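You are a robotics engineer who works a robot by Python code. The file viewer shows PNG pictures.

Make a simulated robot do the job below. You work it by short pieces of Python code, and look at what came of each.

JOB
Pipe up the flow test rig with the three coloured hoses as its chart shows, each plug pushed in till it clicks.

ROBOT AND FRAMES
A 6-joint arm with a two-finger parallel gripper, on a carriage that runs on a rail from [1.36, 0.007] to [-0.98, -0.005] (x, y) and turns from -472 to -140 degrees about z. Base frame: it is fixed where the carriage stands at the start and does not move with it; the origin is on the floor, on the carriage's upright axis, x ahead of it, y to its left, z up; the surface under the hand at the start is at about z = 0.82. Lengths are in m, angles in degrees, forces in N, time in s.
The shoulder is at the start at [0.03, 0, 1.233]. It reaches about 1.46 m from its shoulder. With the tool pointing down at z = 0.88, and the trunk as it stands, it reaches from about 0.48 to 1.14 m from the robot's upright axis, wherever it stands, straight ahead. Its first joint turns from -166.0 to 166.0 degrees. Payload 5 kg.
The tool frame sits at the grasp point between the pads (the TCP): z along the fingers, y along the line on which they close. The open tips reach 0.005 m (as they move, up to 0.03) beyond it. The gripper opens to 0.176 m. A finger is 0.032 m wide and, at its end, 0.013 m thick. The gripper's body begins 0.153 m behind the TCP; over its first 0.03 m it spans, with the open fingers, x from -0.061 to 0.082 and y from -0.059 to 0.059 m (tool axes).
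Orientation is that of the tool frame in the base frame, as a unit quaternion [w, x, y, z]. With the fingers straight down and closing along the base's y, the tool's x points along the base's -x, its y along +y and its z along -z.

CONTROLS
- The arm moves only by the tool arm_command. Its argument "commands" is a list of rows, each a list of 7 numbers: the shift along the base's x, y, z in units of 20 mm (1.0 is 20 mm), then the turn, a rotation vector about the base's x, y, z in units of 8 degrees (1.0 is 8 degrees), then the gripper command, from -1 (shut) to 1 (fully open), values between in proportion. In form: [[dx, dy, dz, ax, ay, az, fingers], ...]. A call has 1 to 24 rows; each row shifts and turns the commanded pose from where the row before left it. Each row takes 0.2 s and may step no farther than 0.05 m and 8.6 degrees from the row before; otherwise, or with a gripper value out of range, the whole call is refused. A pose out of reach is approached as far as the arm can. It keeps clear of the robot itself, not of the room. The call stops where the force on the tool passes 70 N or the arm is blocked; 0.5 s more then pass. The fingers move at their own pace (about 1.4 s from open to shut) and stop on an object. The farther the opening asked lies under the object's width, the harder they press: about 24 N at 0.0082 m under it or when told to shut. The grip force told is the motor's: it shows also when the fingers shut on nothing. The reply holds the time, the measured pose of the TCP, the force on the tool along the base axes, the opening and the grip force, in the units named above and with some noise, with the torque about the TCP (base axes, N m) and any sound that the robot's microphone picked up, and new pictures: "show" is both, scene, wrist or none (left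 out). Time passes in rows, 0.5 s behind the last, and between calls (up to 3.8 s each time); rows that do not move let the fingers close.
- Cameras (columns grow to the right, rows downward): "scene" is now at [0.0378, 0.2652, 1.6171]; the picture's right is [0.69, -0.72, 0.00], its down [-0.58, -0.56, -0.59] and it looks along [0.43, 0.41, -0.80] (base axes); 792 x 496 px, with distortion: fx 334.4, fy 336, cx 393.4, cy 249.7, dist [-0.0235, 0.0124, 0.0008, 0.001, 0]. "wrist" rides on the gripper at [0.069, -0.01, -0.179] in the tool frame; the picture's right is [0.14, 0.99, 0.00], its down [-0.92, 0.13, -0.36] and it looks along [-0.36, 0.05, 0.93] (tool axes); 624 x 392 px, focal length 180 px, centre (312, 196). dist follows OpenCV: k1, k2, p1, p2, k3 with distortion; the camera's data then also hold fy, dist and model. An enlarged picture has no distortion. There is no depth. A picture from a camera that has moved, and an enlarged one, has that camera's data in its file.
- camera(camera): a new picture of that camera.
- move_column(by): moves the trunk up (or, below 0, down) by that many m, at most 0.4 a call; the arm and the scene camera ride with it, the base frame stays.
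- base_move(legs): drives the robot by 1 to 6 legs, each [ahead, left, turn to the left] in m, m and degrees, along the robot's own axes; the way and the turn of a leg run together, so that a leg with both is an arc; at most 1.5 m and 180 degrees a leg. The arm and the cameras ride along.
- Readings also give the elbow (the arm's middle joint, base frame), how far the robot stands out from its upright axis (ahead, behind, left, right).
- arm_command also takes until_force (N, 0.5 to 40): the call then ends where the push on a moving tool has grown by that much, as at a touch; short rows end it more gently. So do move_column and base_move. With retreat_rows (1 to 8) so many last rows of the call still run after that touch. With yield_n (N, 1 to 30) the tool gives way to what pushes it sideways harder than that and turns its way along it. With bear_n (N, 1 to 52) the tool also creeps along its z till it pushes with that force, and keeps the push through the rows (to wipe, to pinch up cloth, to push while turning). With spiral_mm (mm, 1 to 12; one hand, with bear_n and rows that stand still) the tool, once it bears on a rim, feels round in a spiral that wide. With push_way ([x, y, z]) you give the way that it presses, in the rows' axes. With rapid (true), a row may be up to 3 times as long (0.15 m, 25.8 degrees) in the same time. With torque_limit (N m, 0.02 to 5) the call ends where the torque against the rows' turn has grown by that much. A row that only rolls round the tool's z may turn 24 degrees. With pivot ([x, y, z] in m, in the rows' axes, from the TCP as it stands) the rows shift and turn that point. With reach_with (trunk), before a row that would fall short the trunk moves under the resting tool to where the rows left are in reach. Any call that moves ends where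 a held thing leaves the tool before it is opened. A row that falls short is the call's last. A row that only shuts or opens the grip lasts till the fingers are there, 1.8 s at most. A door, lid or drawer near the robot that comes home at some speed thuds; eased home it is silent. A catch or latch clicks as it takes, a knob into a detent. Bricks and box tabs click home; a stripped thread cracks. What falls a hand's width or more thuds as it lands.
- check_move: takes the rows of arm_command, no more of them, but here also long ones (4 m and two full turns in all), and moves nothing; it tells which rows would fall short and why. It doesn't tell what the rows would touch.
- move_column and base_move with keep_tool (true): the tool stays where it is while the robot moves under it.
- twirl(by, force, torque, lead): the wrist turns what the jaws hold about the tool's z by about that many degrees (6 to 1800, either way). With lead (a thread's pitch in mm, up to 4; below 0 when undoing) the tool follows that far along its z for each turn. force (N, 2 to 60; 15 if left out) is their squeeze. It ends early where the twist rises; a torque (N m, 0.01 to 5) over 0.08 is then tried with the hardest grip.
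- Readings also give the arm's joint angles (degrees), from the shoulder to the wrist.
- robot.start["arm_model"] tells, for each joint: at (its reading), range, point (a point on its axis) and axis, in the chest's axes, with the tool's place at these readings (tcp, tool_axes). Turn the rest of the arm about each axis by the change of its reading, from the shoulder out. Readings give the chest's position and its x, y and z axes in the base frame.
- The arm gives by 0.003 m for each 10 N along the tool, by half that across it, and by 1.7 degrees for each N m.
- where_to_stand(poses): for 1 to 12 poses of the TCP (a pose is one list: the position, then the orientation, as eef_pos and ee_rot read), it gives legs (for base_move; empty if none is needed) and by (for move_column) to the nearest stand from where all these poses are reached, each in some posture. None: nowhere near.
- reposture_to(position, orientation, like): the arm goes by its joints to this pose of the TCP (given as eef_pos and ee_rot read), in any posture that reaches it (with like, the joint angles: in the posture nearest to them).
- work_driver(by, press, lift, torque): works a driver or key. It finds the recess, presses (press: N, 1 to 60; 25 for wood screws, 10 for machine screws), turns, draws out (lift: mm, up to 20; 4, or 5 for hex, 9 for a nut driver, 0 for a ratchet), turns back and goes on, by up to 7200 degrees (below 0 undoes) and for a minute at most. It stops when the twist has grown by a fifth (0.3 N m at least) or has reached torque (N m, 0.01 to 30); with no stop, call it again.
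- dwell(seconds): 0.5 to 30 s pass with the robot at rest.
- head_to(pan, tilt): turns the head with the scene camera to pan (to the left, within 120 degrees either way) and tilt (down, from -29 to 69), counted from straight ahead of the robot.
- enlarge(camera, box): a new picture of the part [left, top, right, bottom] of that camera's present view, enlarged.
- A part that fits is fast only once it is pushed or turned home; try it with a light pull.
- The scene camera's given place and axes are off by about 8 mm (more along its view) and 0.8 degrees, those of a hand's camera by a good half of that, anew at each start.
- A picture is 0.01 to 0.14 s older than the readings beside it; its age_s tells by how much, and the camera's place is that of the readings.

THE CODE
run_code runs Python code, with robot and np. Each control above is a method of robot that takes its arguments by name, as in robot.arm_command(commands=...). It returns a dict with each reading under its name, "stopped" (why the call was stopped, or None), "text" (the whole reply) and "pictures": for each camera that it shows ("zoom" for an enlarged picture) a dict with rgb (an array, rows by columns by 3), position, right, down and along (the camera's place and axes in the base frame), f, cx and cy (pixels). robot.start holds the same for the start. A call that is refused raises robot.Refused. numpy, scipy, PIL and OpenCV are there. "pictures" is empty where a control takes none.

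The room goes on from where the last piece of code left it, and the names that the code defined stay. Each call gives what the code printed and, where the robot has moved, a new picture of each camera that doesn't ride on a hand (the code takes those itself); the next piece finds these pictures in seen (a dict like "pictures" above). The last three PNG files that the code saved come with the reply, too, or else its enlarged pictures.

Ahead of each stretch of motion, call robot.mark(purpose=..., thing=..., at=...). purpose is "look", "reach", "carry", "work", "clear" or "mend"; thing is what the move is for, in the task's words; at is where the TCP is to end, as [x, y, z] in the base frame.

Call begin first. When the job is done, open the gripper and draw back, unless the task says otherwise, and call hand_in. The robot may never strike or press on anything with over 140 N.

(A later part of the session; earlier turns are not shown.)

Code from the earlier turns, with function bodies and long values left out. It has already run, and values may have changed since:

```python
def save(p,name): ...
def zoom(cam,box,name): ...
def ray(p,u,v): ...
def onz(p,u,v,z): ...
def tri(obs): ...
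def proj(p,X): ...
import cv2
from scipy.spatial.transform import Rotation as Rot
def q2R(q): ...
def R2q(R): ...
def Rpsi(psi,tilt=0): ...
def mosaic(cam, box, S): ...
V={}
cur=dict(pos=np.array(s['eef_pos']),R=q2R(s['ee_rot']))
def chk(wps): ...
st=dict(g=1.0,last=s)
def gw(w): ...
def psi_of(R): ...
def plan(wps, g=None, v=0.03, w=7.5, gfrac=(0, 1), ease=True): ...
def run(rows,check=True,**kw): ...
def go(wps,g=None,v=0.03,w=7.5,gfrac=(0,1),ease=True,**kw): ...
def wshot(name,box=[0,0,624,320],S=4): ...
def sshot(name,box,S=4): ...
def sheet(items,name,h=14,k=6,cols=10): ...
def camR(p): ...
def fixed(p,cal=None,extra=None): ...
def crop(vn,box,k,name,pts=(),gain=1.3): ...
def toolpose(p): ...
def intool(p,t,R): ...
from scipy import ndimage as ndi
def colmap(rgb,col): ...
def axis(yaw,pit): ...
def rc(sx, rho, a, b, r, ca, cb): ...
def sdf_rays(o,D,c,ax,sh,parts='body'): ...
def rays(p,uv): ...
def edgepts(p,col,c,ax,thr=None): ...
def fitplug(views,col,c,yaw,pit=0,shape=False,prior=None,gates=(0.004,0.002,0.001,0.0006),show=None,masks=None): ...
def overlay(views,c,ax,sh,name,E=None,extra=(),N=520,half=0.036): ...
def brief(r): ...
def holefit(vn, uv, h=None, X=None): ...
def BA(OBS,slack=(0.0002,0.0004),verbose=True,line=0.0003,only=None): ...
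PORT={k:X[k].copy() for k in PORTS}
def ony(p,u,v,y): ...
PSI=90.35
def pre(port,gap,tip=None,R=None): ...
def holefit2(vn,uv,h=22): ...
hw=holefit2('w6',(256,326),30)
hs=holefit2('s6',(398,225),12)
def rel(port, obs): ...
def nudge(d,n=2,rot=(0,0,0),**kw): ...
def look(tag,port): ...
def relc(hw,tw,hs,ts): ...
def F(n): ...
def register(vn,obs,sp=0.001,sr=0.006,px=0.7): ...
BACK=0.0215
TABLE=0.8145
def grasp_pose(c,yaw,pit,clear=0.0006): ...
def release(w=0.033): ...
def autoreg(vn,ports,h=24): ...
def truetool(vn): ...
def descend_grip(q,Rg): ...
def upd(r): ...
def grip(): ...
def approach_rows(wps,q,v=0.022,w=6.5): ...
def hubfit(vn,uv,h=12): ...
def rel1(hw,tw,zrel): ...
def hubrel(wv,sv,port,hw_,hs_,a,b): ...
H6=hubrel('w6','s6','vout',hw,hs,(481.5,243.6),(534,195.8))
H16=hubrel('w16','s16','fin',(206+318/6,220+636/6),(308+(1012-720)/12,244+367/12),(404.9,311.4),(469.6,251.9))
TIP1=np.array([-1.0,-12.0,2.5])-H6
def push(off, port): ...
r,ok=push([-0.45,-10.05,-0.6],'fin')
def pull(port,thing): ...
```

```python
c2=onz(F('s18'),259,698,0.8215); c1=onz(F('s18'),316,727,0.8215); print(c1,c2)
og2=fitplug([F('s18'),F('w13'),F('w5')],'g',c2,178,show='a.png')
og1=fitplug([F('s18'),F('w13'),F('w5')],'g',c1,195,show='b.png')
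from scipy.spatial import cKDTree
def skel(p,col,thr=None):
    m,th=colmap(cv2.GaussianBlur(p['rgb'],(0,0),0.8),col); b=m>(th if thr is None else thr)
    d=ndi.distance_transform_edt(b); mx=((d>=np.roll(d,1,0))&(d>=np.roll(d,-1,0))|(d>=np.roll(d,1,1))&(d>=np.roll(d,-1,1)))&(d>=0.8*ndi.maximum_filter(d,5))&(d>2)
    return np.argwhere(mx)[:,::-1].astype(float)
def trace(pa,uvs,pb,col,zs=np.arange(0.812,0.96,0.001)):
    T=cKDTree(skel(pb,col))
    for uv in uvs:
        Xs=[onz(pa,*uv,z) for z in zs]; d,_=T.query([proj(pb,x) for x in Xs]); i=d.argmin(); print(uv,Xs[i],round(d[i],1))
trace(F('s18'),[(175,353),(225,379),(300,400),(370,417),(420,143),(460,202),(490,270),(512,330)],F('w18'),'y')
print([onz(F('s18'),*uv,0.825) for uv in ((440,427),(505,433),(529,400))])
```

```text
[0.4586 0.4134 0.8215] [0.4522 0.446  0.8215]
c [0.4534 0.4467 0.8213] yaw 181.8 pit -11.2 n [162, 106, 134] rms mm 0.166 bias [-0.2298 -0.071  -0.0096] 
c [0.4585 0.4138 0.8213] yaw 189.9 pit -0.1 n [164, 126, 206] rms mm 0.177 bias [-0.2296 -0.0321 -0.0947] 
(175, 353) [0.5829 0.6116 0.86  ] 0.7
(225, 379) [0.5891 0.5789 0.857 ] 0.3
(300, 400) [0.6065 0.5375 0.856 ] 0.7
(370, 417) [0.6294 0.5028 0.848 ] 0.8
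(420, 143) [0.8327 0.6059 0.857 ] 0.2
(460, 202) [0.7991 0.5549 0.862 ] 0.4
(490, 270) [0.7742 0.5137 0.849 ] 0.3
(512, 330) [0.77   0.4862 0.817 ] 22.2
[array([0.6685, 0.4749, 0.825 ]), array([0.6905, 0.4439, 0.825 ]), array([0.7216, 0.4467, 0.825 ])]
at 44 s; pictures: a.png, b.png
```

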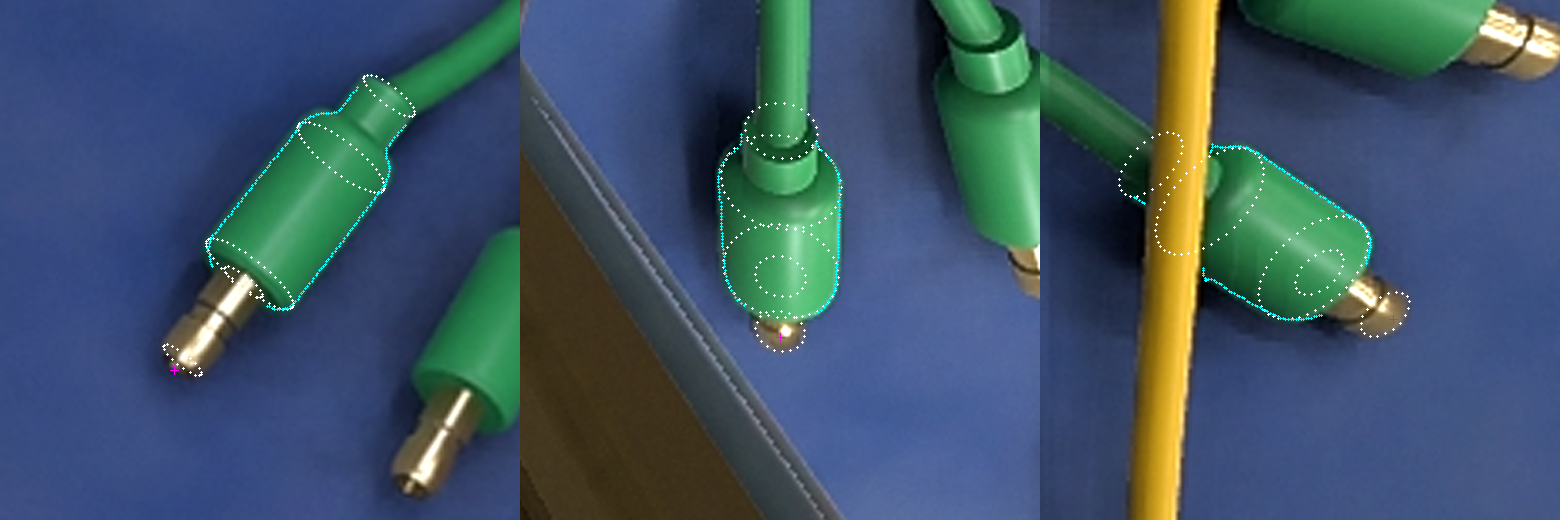

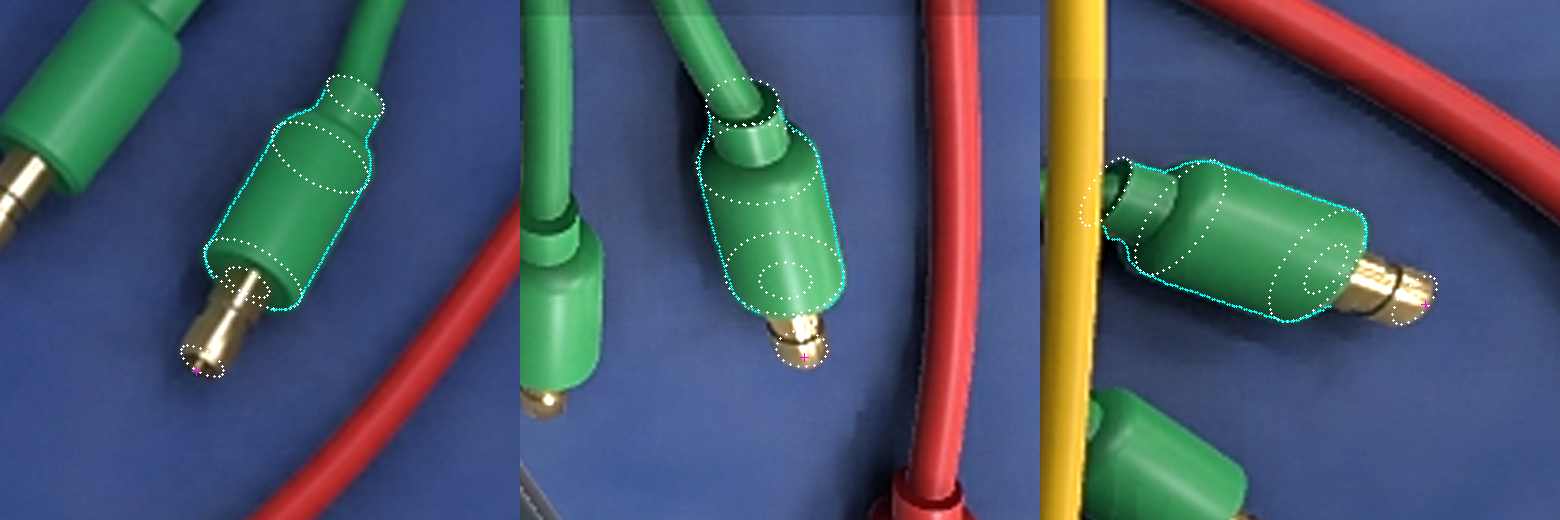

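```python
def grasp_pose(c,yaw,pit,clear=0.0006,side=0.0):
    R=Rpsi(yaw,-pit); a=np.radians(pit)
    zmin=TABLE+0.0345*np.cos(a)+0.016*abs(np.sin(a))+clear
    zt=max((zmin-c[2]+BACK*np.sin(a))/np.cos(a),0.024)
    return c-R@np.array([-BACK,0.0004+side,zt]),R,zt
q,Rg,zt=grasp_pose(*og2[:3],side=0.002); print(q,zt)
robot.mark(purpose='clear',thing='yellow plug in FLOW METER IN',at=[0.583,0.638,0.925])
r=run(release(0.028),check=False)
robot.mark(purpose='reach',thing='green hose, first plug',at=[float(x) for x in q])
up=q-Rg[:,2]*0.04
r=go([([0.584,0.638,0.924],Rpsi(91)),([0.53,0.54,0.935],Rpsi(135,5)),(up,Rg)],g=gw(0.023),gfrac=(0.3,0.8),v=0.028,w=7.5)
wshot('w19',[100,0,524,320],4); sshot('s19',[410,230,542,350],6)
```

```text
[0.4691 0.4496 0.8521] 0.02712313279340716
t 44.8 pos [0.587  0.6516 0.8933] (read [0.5872, 0.6521, 0.8932] ) psi 90.19 z [ 0.0017  0.002  -1.    ] F [-1.0, -0.2, -0.4] T [0.01, 0.0, 0.01] w 0.0277 0.1 stop None
    ['mean force: [0.18, 0.43, -0.16]', 'joint angles: [-49.5, 53.3, 0.0, 91.4, 0.0, 35.1, -40.7]']
t 48.7 pos [0.4605 0.4456 0.8926] (read [0.4608, 0.4457, 0.8936] ) psi -178.15 z [ 0.1943  0.0073 -0.9809] F [-0.1, -0.6, -0.7] T [0.04, -0.05, -0.01] w 0.0237 0.0 stop None
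    ['joint angles: [-50.5, 42.6, 0.0, 130.4, -92.9, 8.4, -39.0]']
at 49 s; pictures: scene, w19.png, s19.png
```

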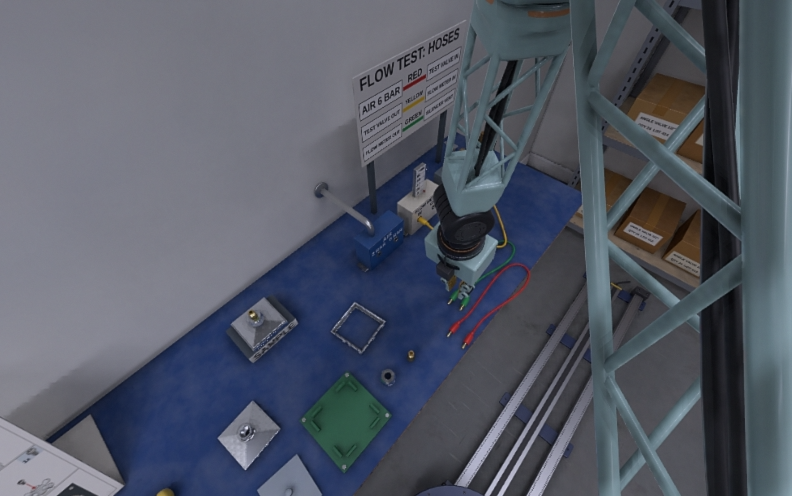

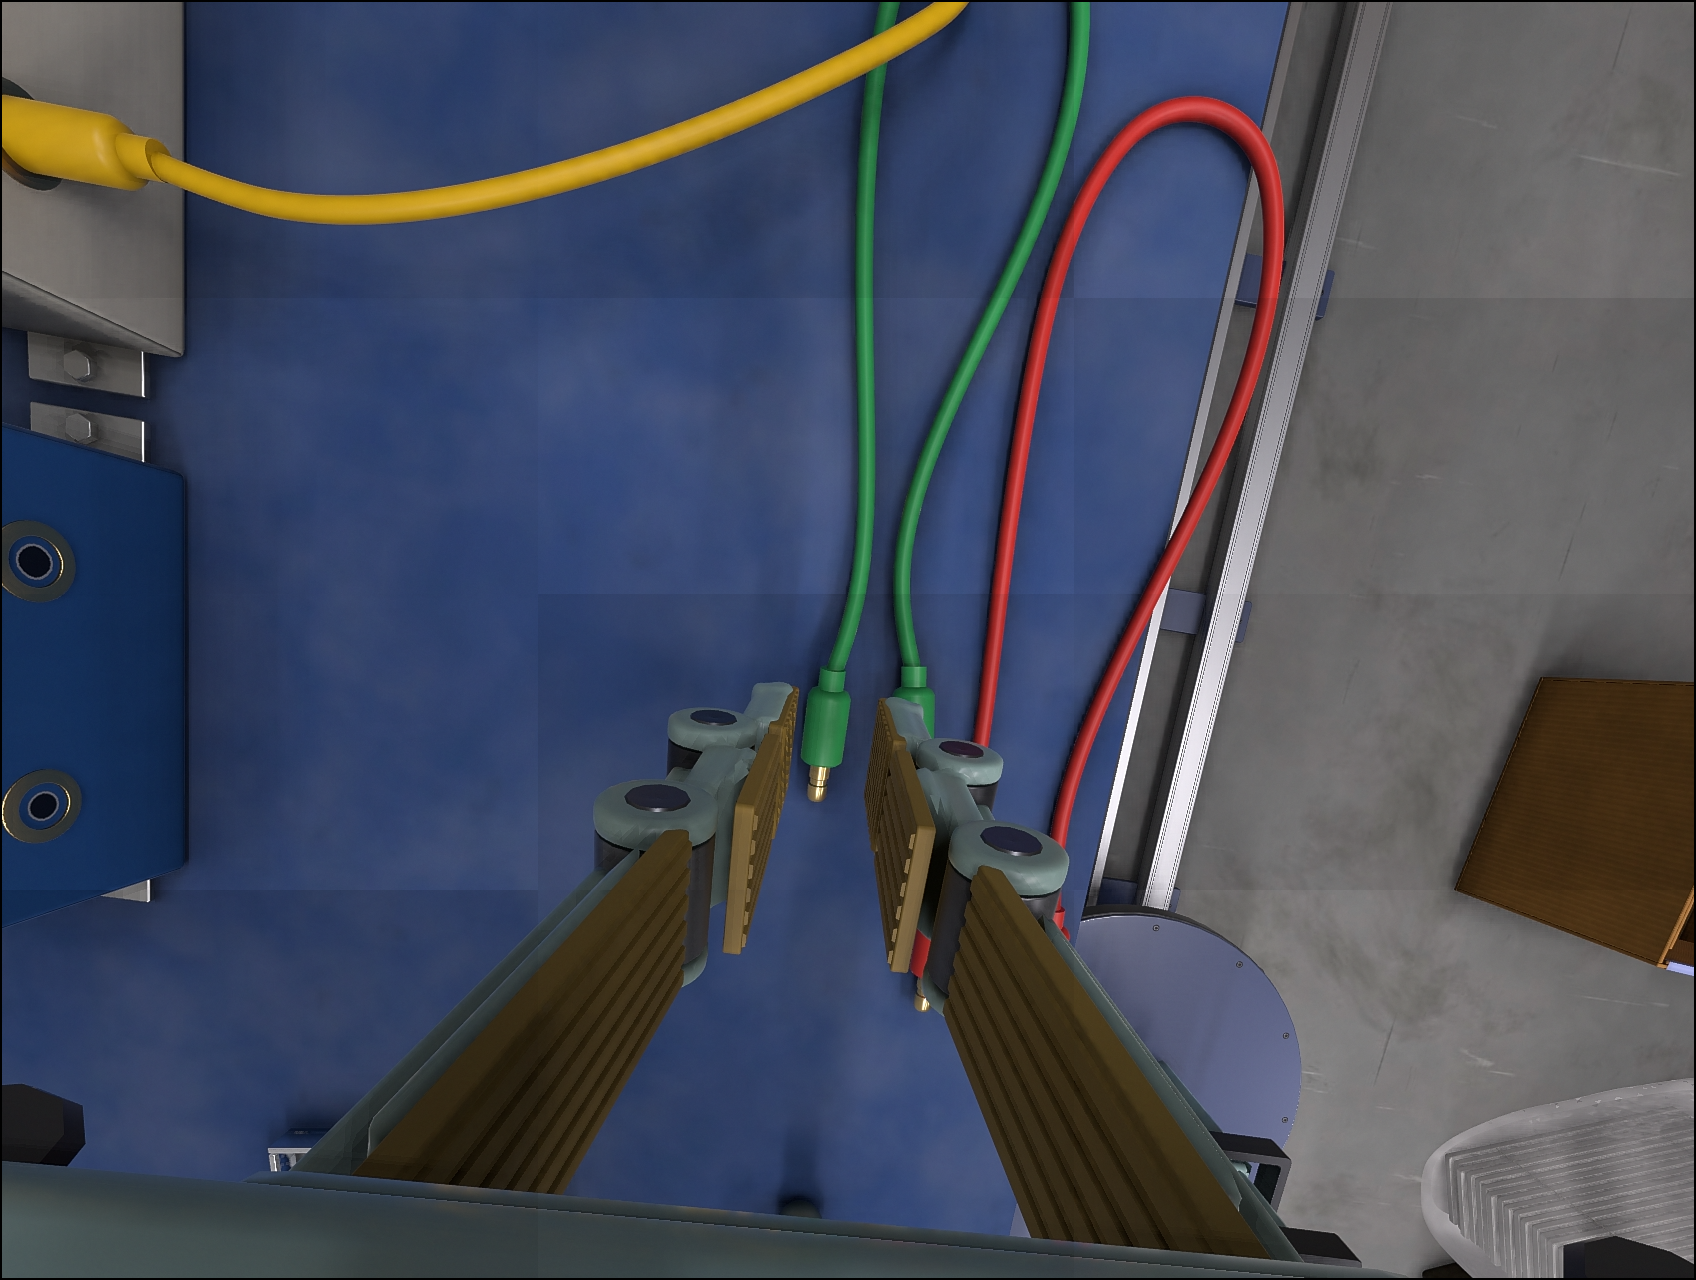

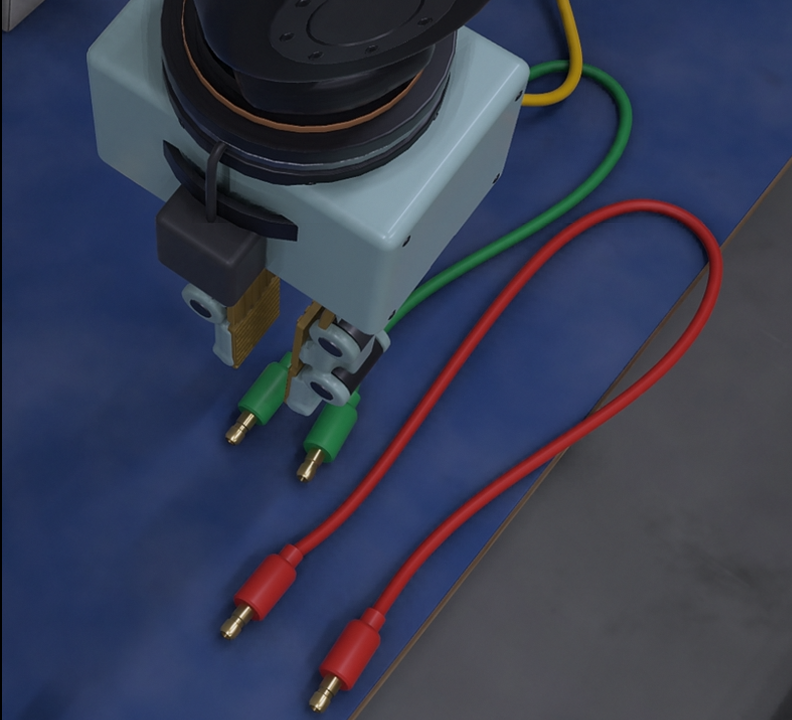

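```python
register('w19',[(PORT['6bar'],holefit('w19',(35,562),28)),(PORT['2bar'],holefit('w19',(43,805),24)),(og2[0]+axis(*np.radians(og2[1:3]))*0.0128,(816.5,793))])
og2=fitplug([F('s19'),F('w19'),F('w13')],'g',*og2[:3],show='a.png')
t,R=truetool('w19'); print(t,cur['pos'],R[:,2],up)
print('plug in tool',R.T@(og2[0]-t),R.T@axis(*np.radians(og2[1:3])))
q,Rg,zt=grasp_pose(*og2[:3],side=0.002); print(q,zt)
```

```text
w19 shift mm [ 0.5   0.93 -1.1 ] deg [-0.1   0.    0.19] res [-0.5 -0.2  0.4 -0.1  0.2  0.5]
c [0.4533 0.4467 0.8212] yaw 182.0 pit -11.1 n [100, 144, 105] rms mm 0.125 bias [-0.1615  0.0905 -0.03  ] 
[0.4592 0.4449 0.893 ] [0.4605 0.4456 0.8926] [ 0.1922  0.006  -0.9813] [0.4613 0.4493 0.8913]
plug in tool [-0.0195 -0.002   0.0693] [-1.      0.0054  0.0005]
[0.4691 0.4497 0.852 ] 0.027172161760432172
at 49 s; pictures: a.png
```

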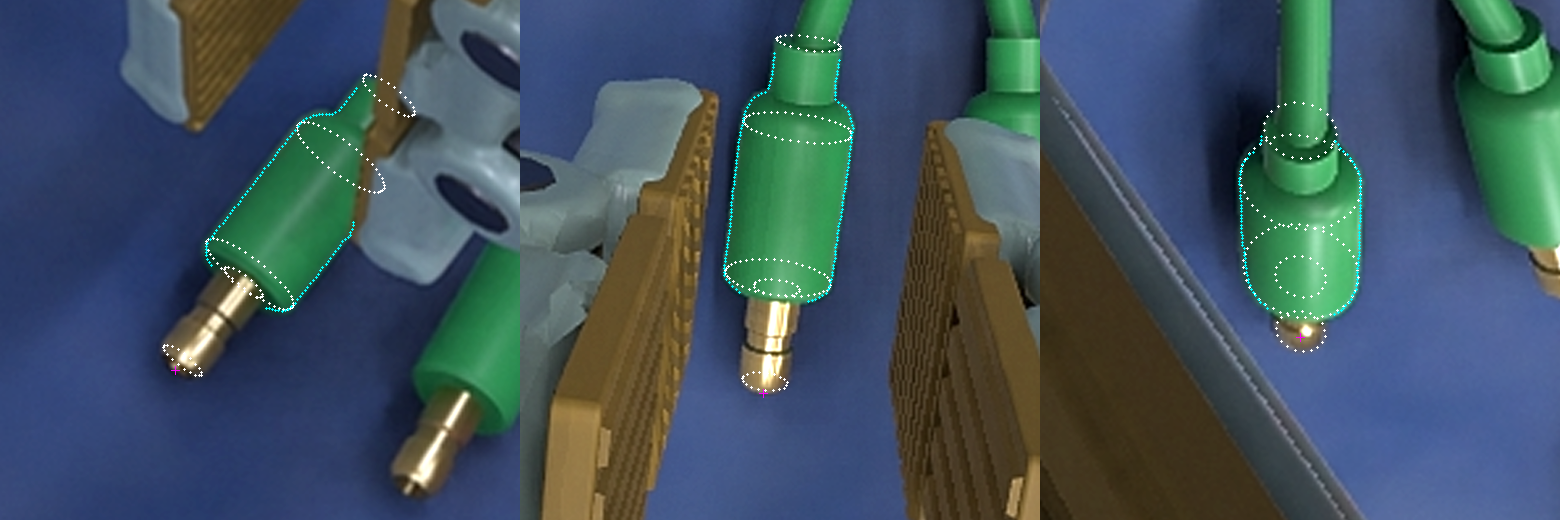

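```python
cur['pos']=(t*2+cur['pos'])/3
r=go([(q-Rg[:,2]*0.016,Rg)],v=0.012)
wshot('w20',[260,150,364,215],6)
W=intool(F('w20'),*toolpose(V['w20']))
tt,RR=toolpose(V['w20'])
o=fitplug([F('w20')],'g',*og2[:3],prior=lambda x:np.array([(x[2]-0.8212)/0.0005,(x[4]-np.radians(-11.1))/0.01]),show='a.png'); print(RR.T@(o[0]-tt))
```

```text
t 50.0 pos [0.4662 0.4504 0.8673] (read [0.4674, 0.451, 0.8664] ) psi -178.12 z [ 0.1938  0.0067 -0.981 ] F [-0.4, -0.7, 0.6] T [0.01, 0.0, 0.0] w 0.0237 0.0 stop None
    ['joint angles: [-50.3, 45.3, 0.0, 129.3, -103.9, 8.6, -28.0]']
c [0.4527 0.4472 0.8212] yaw 182.2 pit -11.8 n [160] rms mm 0.092 bias [0.166] 
[-0.0212  0.0022  0.0438]
at 50 s; pictures: scene, w20.png, a.png
```

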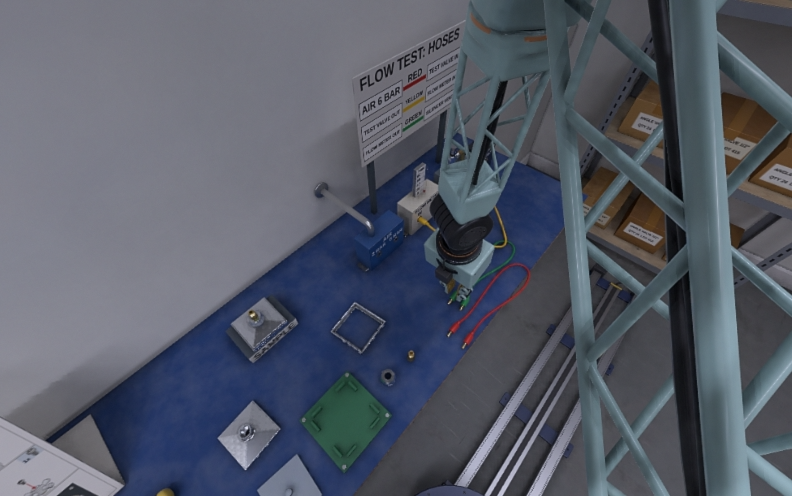

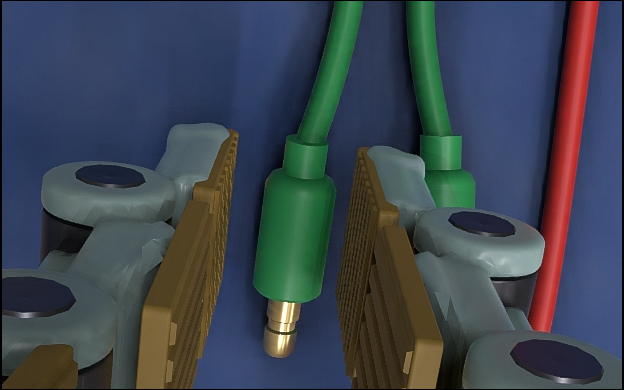

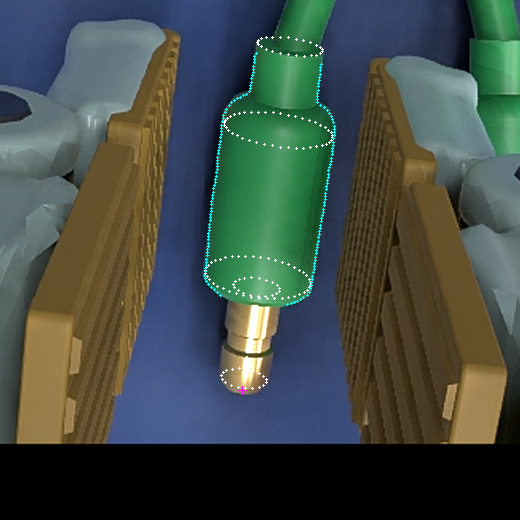

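```python
g=st['g']; d=Rg[:,2]/0.02
r=run([[float(x) for x in d*0.004]+[0,0,0,g]]*3+[[float(x) for x in d*0.002]+[0,0,0,g]]+[[float(x) for x in d*0.001]+[0,0,0,g]]*4,check=False,until_force=3)
wshot('w21',[260,150,364,215],6)
```

```text
t 52.2 pos [0.4687 0.4503 0.8517] (read [0.4687, 0.4497, 0.8523] ) psi -178.10 z [ 0.1936  0.0072 -0.9811] F [-0.3, -0.1, 0.3] T [-0.03, 0.01, -0.01] w 0.0237 0.1 stop stopped in row 8: the force on the tool changed by as much as was asked; the commanded pose now lies on the row's line, as far along as the tool got
    ['joint angles: [-50.1, 46.9, 0.0, 128.9, -111.6, 9.0, -20.5]', "stopped in row 8: the force on the tool changed by as much as was asked; the commanded pose now lies on the row's line, as far along as the tool got"]
at 52 s; pictures: scene, w21.png
```

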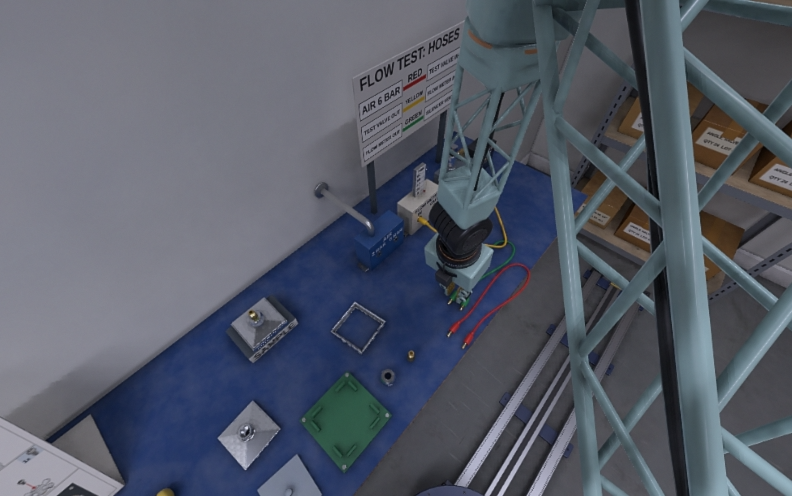

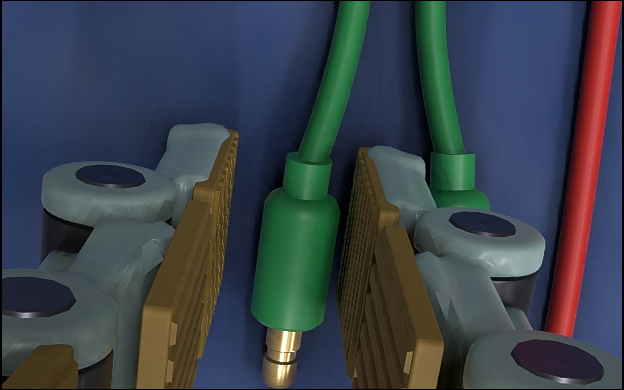

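```python
g=st['g']; d=Rg[:,1]*0.0018/0.02
r=run([[float(d[0]),float(d[1]),0.015,0,0,0,gw(0.012)],[0,0,0,0,0,0,-1]],check=False)
wshot('w22',[260,165,364,230],6); sshot('s22',[410,250,542,333],6)
```

```text
t 53.0 pos [0.4707 0.4482 0.8508] (read [0.4716, 0.4482, 0.8505] ) psi -178.13 z [ 0.1948  0.0068 -0.9808] F [-0.2, -0.2, -1.1] T [-0.01, 0.02, -0.04] w 0.0145 23.7 stop None
    ['joint angles: [-49.9, 46.9, 0.0, 129.0, -112.6, 9.0, -19.7]']
at 53 s; pictures: scene, w22.png, s22.png
```

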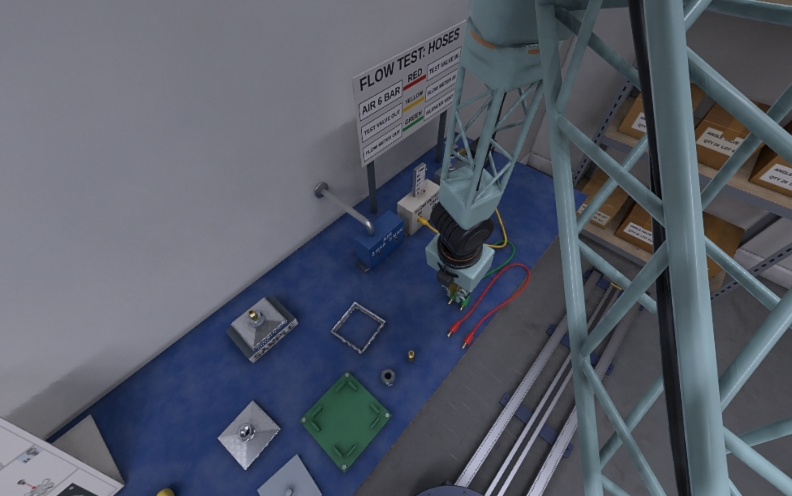

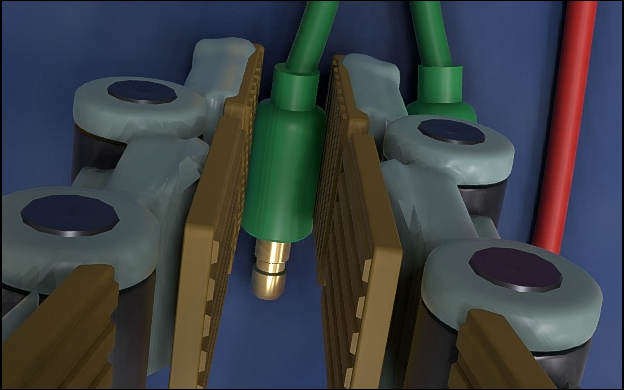

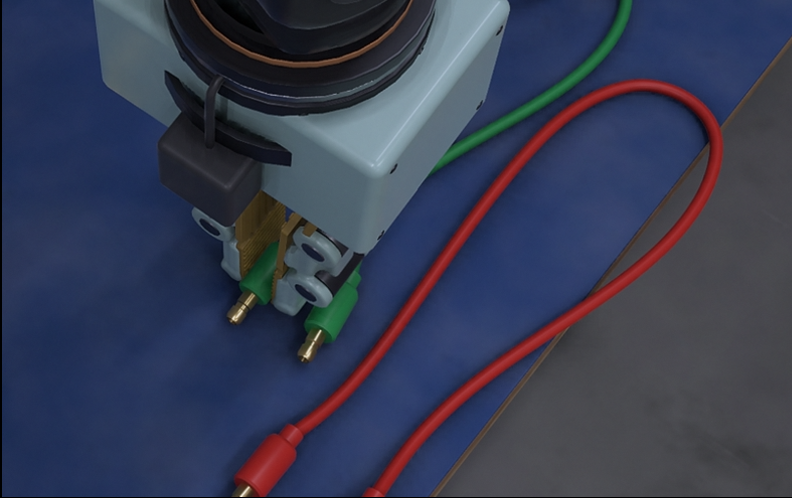

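```python
robot.mark(purpose='carry',thing='green hose plug to SILENCER VENT',at=[0.952,0.655,0.891])
r=go([([0.468,0.450,0.90],Rpsi(180,11)),([0.485,0.475,0.99],Rpsi(162,9))],v=0.02,w=5)
wshot('w23',[100,0,624,280],3); sshot('s23',[400,160,580,360],4)
```

```text
t 55.3 pos [0.4829 0.4748 0.9907] (read [0.4834, 0.4748, 0.9911] ) psi 162.31 z [ 0.1444 -0.0479 -0.9884] F [0.2, 0.2, -1.1] T [0.03, 0.05, -0.04] w 0.0145 23.4 stop None
    ['joint angles: [-50.5, 35.5, 0.0, 121.8, -23.4, 21.2, -90.0]']
at 55 s; pictures: scene, w23.png, s23.png
```

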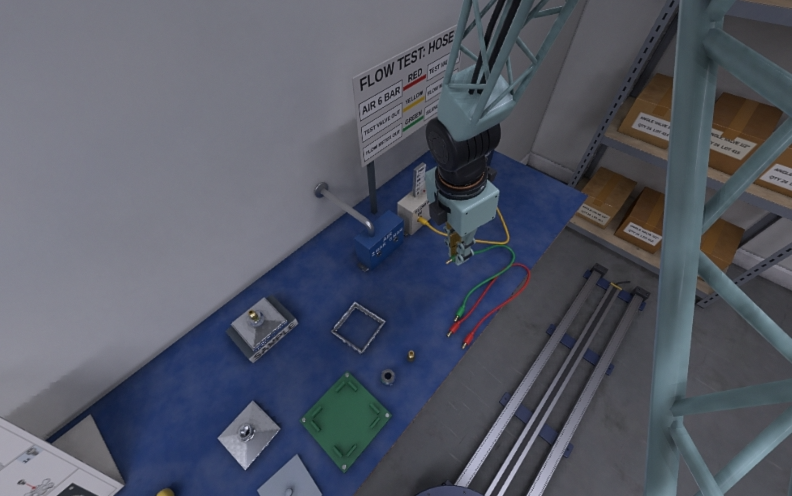

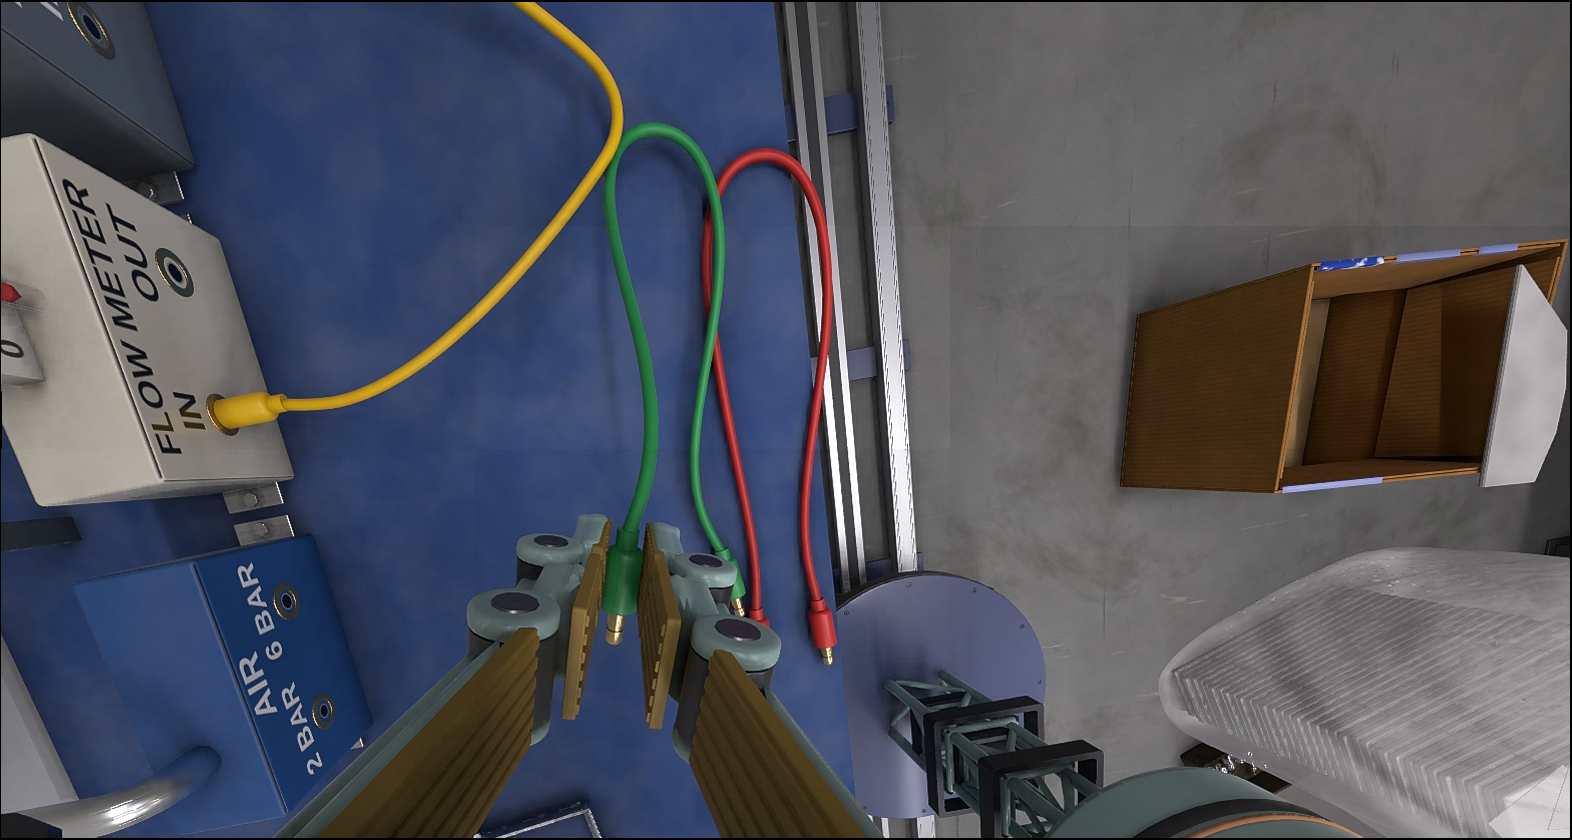

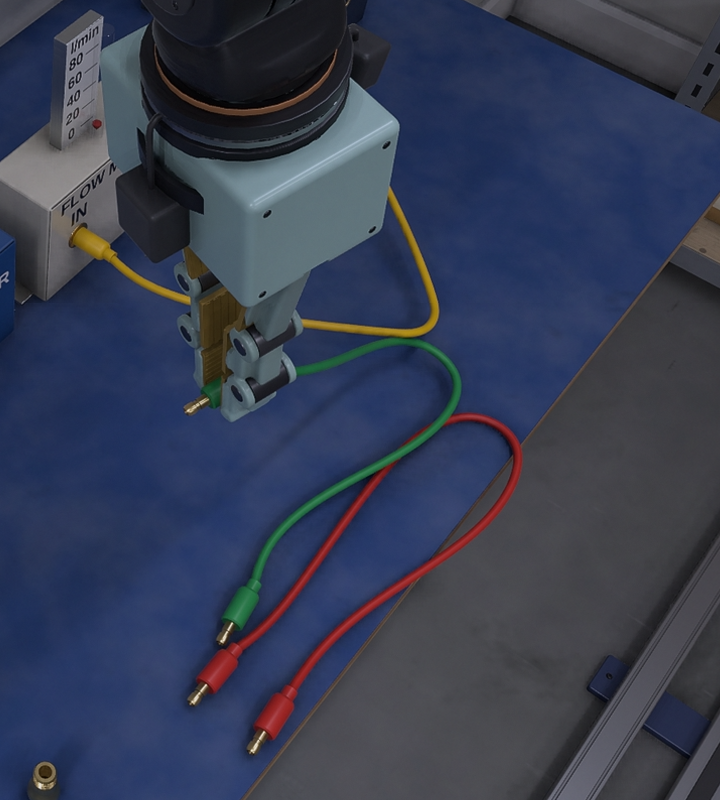

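```python
register('w23',[(PORT[k],holefit('w23',uv,h)) for k,uv,h in (('fout',(174,272),18),('vin',(92,27),22),('6bar',(286,601),16),('2bar',(323,711),14))])
print('green');trace(F('s23'),[(320,366),(360,352),(400,342),(435,351),(457,385),(440,425),(400,457),(340,487),(290,520),(262,560)],F('w23'),'g',np.arange(0.812,1.0,0.001))
print('yellow');trace(F('s23'),[(150,288),(330,327),(380,331),(415,332),(434,315),(425,270),(405,220)],F('w23'),'y')
print('red');trace(F('s23'),[(300,585),(350,512),(450,422),(490,422),(517,460),(490,515),(430,563),(350,615)],F('w23'),'r')
```

```text
w23 shift mm [-0.05 -0.17  0.07] deg [-0.09  0.04  0.06] res [ 0.  -0.3 -0.   0.2 -0.1  0.   0.   0. ]
green
(320, 366) [0.5549 0.4503 0.931 ] 0.2
(360, 352) [0.6237 0.4515 0.877 ] 0.2
(400, 342) [0.5891 0.4184 0.951 ] 0.1
(435, 351) [0.6973 0.4231 0.831 ] 0.1
(457, 385) [0.6835 0.3958 0.828 ] 0.5
(440, 425) [0.6465 0.3868 0.826 ] 0.3
(400, 457) [0.6072 0.3939 0.822 ] 0.1
(340, 487) [0.557  0.4108 0.824 ] 0.6
(290, 520) [0.5135 0.4217 0.822 ] 0.2
(262, 560) [0.4767 0.4183 0.82  ] 0.1
yellow
(150, 288) [0.5845 0.6029 0.859 ] 0.4
(330, 327) [0.6456 0.4856 0.855 ] 0.3
(380, 331) [0.6691 0.4577 0.852 ] 0.3
(415, 332) [0.691  0.4402 0.845 ] 0.5
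(434, 315) [0.7201 0.4399 0.838 ] 0.3
(425, 270) [0.7692 0.4726 0.821 ] 1.1
(405, 220) [0.6773 0.4706 0.954 ] 3.3
red
(300, 585) [0.4828 0.3902 0.812 ] 0.2
(350, 512) [0.4924 0.3808 0.907 ] 0.4
(450, 422) [0.5772 0.3677 0.925 ] 0.2
(490, 422) [0.6836 0.3638 0.812 ] 0.4
(517, 460) [0.6606 0.3324 0.821 ] 0.4
(490, 515) [0.6129 0.3242 0.815 ] 0.2
(430, 563) [0.5513 0.3346 0.818 ] 0.5
(350, 615) [0.4817 0.3525 0.821 ] 0.4
at 55 s; pictures: none, as the robot has not moved
```

```python
r=go([([0.54,0.495,1.085],Rpsi(142,6)),([0.67,0.535,1.16],Rpsi(118,3))],v=0.02,w=5)
wshot('w24',[100,0,624,280],3); sshot('s24',[400,120,600,360],4)
```

```text
t 58.8 pos [0.6702 0.5359 1.1604] (read [0.67, 0.5358, 1.1602] ) psi 118.13 z [ 0.0268 -0.043  -0.9987] F [-0.5, 1.5, -0.4] T [0.08, -0.01, -0.02] w 0.0149 23.9 stop None
    ['joint angles: [-41.0, 36.9, 0.0, 88.0, -3.5, 55.6, -75.2]']
at 59 s; pictures: scene, w24.png, s24.png
```

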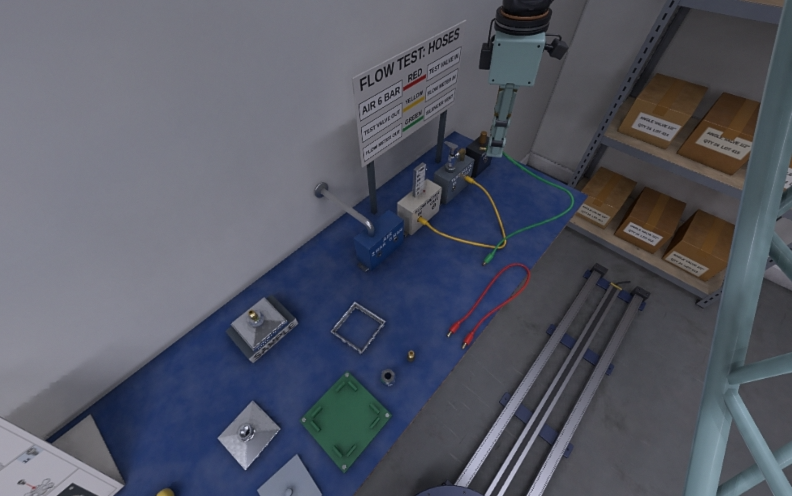

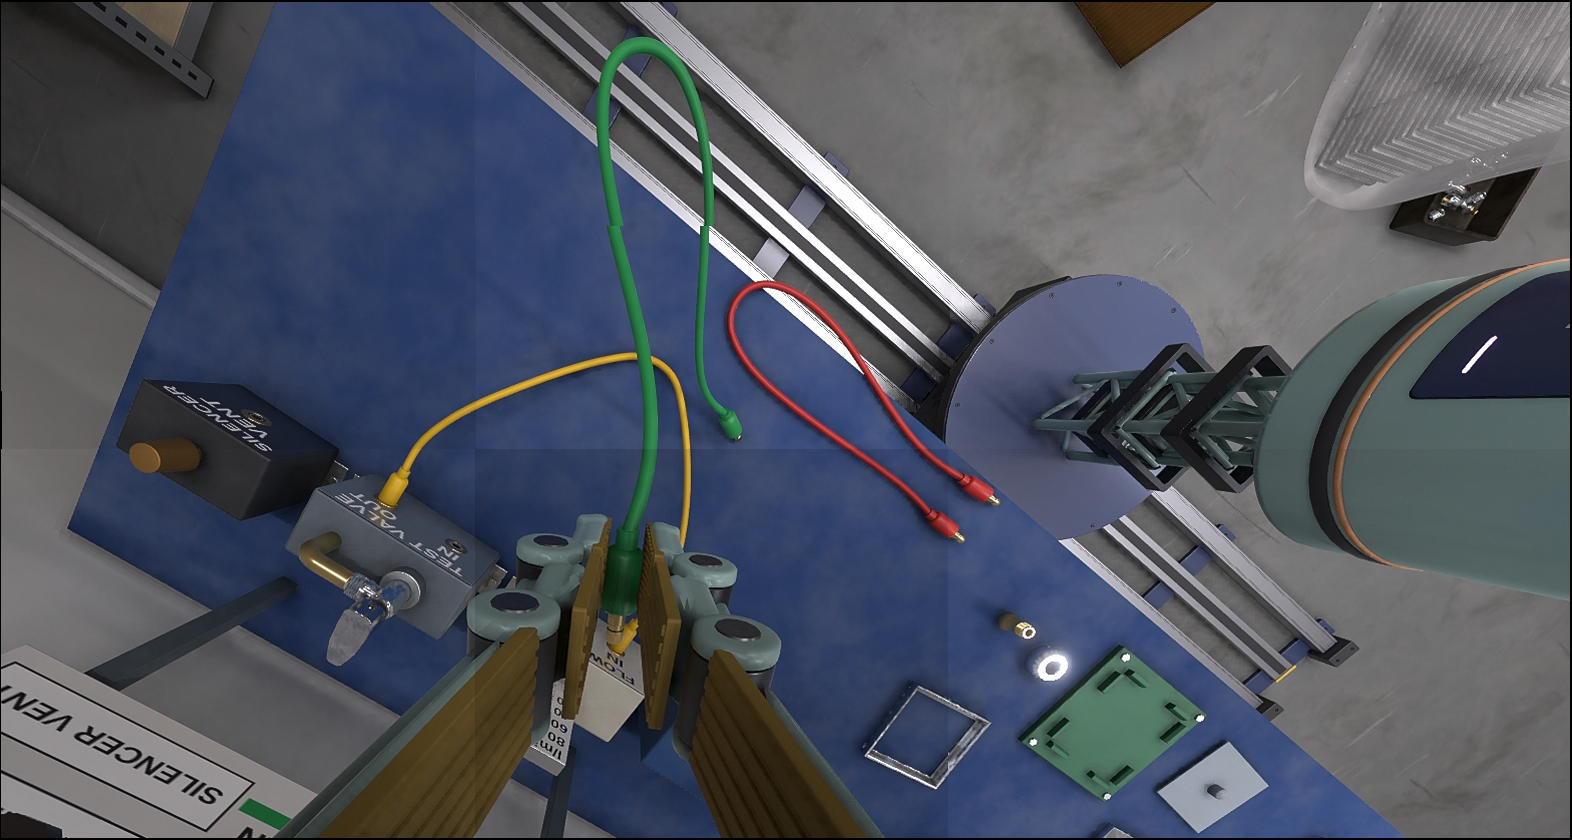

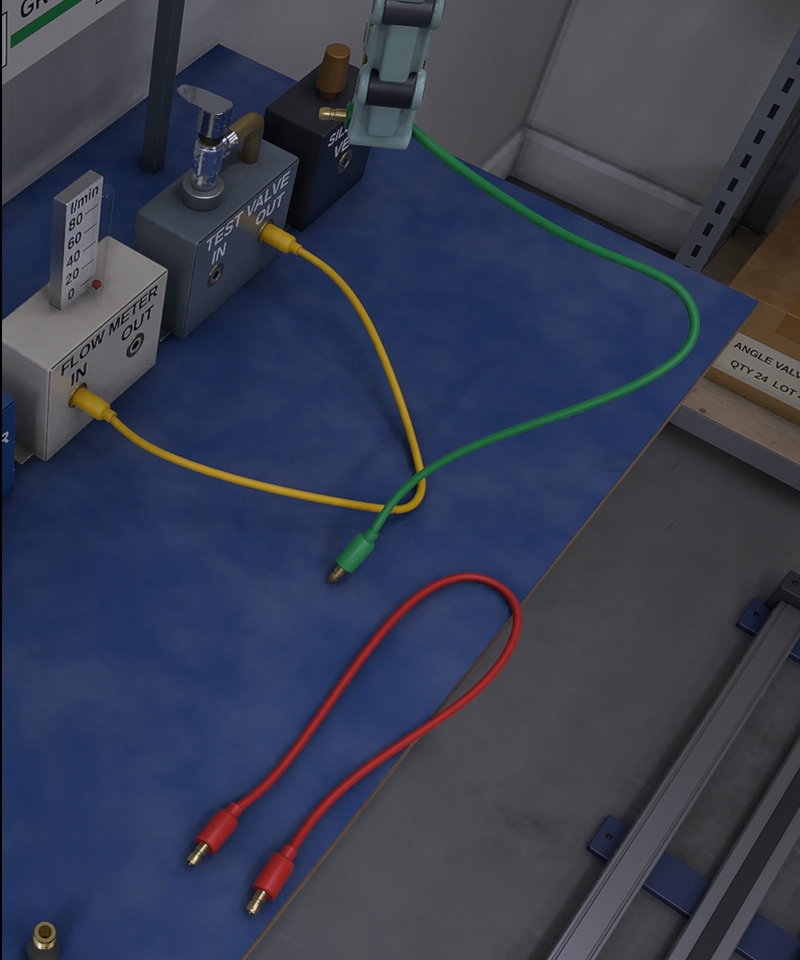

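```python
wshot('w25',[230,0,438,170],3); sshot('s25',[440,130,600,300],4)
print(tri([(F('w24'),738,438),(F('s24'),334,579)]),tri([(F('w24'),725,413),(F('s24'),374,534)]))
trace(F('s24'),[(470,168),(560,230),(650,272),(694,325),(650,379),(560,415),(460,452),(400,494)],F('w24'),'g',np.arange(0.812,1.2,0.001))
trace(F('s24'),[(200,468),(300,496),(400,510),(421,480),(400,400),(360,310)],F('w24'),'y')
```

```text
(array([0.6065, 0.4477, 0.8171]), [np.float64(0.0004195700588592595), np.float64(0.0004195700588594215)]) (array([0.635 , 0.4407, 0.8497]), [np.float64(0.00030355256465233537), np.float64(0.00030355256465219085)])
(470, 168) [0.6963 0.4829 1.112 ] 0.5
(560, 230) [0.7112 0.425  1.089 ] 0.2
(650, 272) [0.7481 0.3756 1.061 ] 0.3
(694, 325) [0.7882 0.3438 1.008 ] 0.3
(650, 379) [0.8204 0.3544 0.924 ] 0.3
(560, 415) [0.7232 0.38   0.949 ] 0.2
(460, 452) [0.6879 0.4212 0.909 ] 0.5
(400, 494) [0.6598 0.4408 0.872 ] 0.2
(200, 468) [0.6151 0.5758 0.83  ] 0.5
(300, 496) [0.6304 0.4994 0.847 ] 0.4
(400, 510) [0.6858 0.444  0.825 ] 0.3
(421, 480) [0.7028 0.4427 0.846 ] 0.1
(400, 400) [0.772  0.5002 0.833 ] 0.4
(360, 310) [0.8162 0.5704 0.852 ] 0.2
at 59 s; pictures: w25.png, s25.png
```

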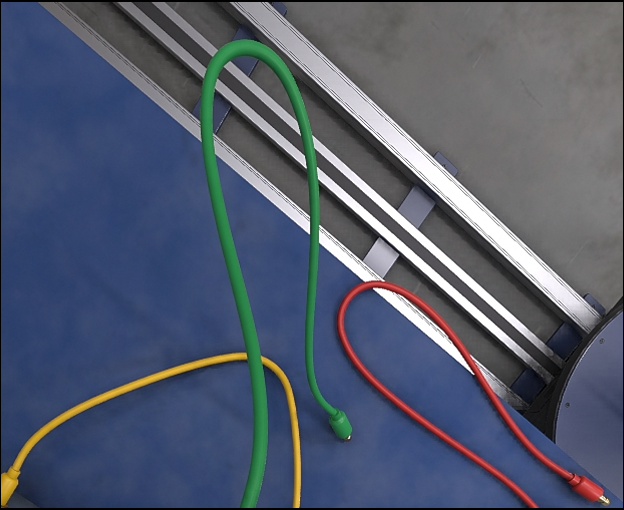

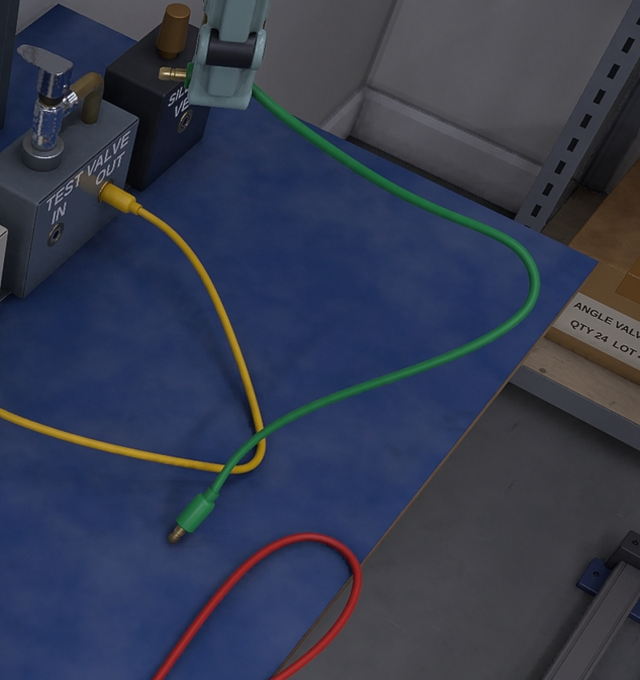

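```python
r=go([([0.68,0.545,1.225],Rpsi(116,2)),([0.715,0.585,1.25],Rpsi(110,1)),([0.76,0.63,1.24],Rpsi(104,0))],v=0.014,w=4)
wshot('w26',[200,0,470,260],3); sshot('s26',[420,80,600,280],4)
```

```text
t 62.7 pos [0.7613 0.6291 1.2396] (read [0.7605, 0.6286, 1.2397] ) psi 103.62 z [-0.0003 -0.0042 -1.    ] F [0.1, 0.2, -1.1] T [0.06, 0.03, 0.0] w 0.0149 23.2 stop None
    ['joint angles: [-40.8, 46.2, 0.0, 58.7, -0.2, 75.3, -62.8]']
at 63 s; pictures: scene, w26.png, s26.png
```

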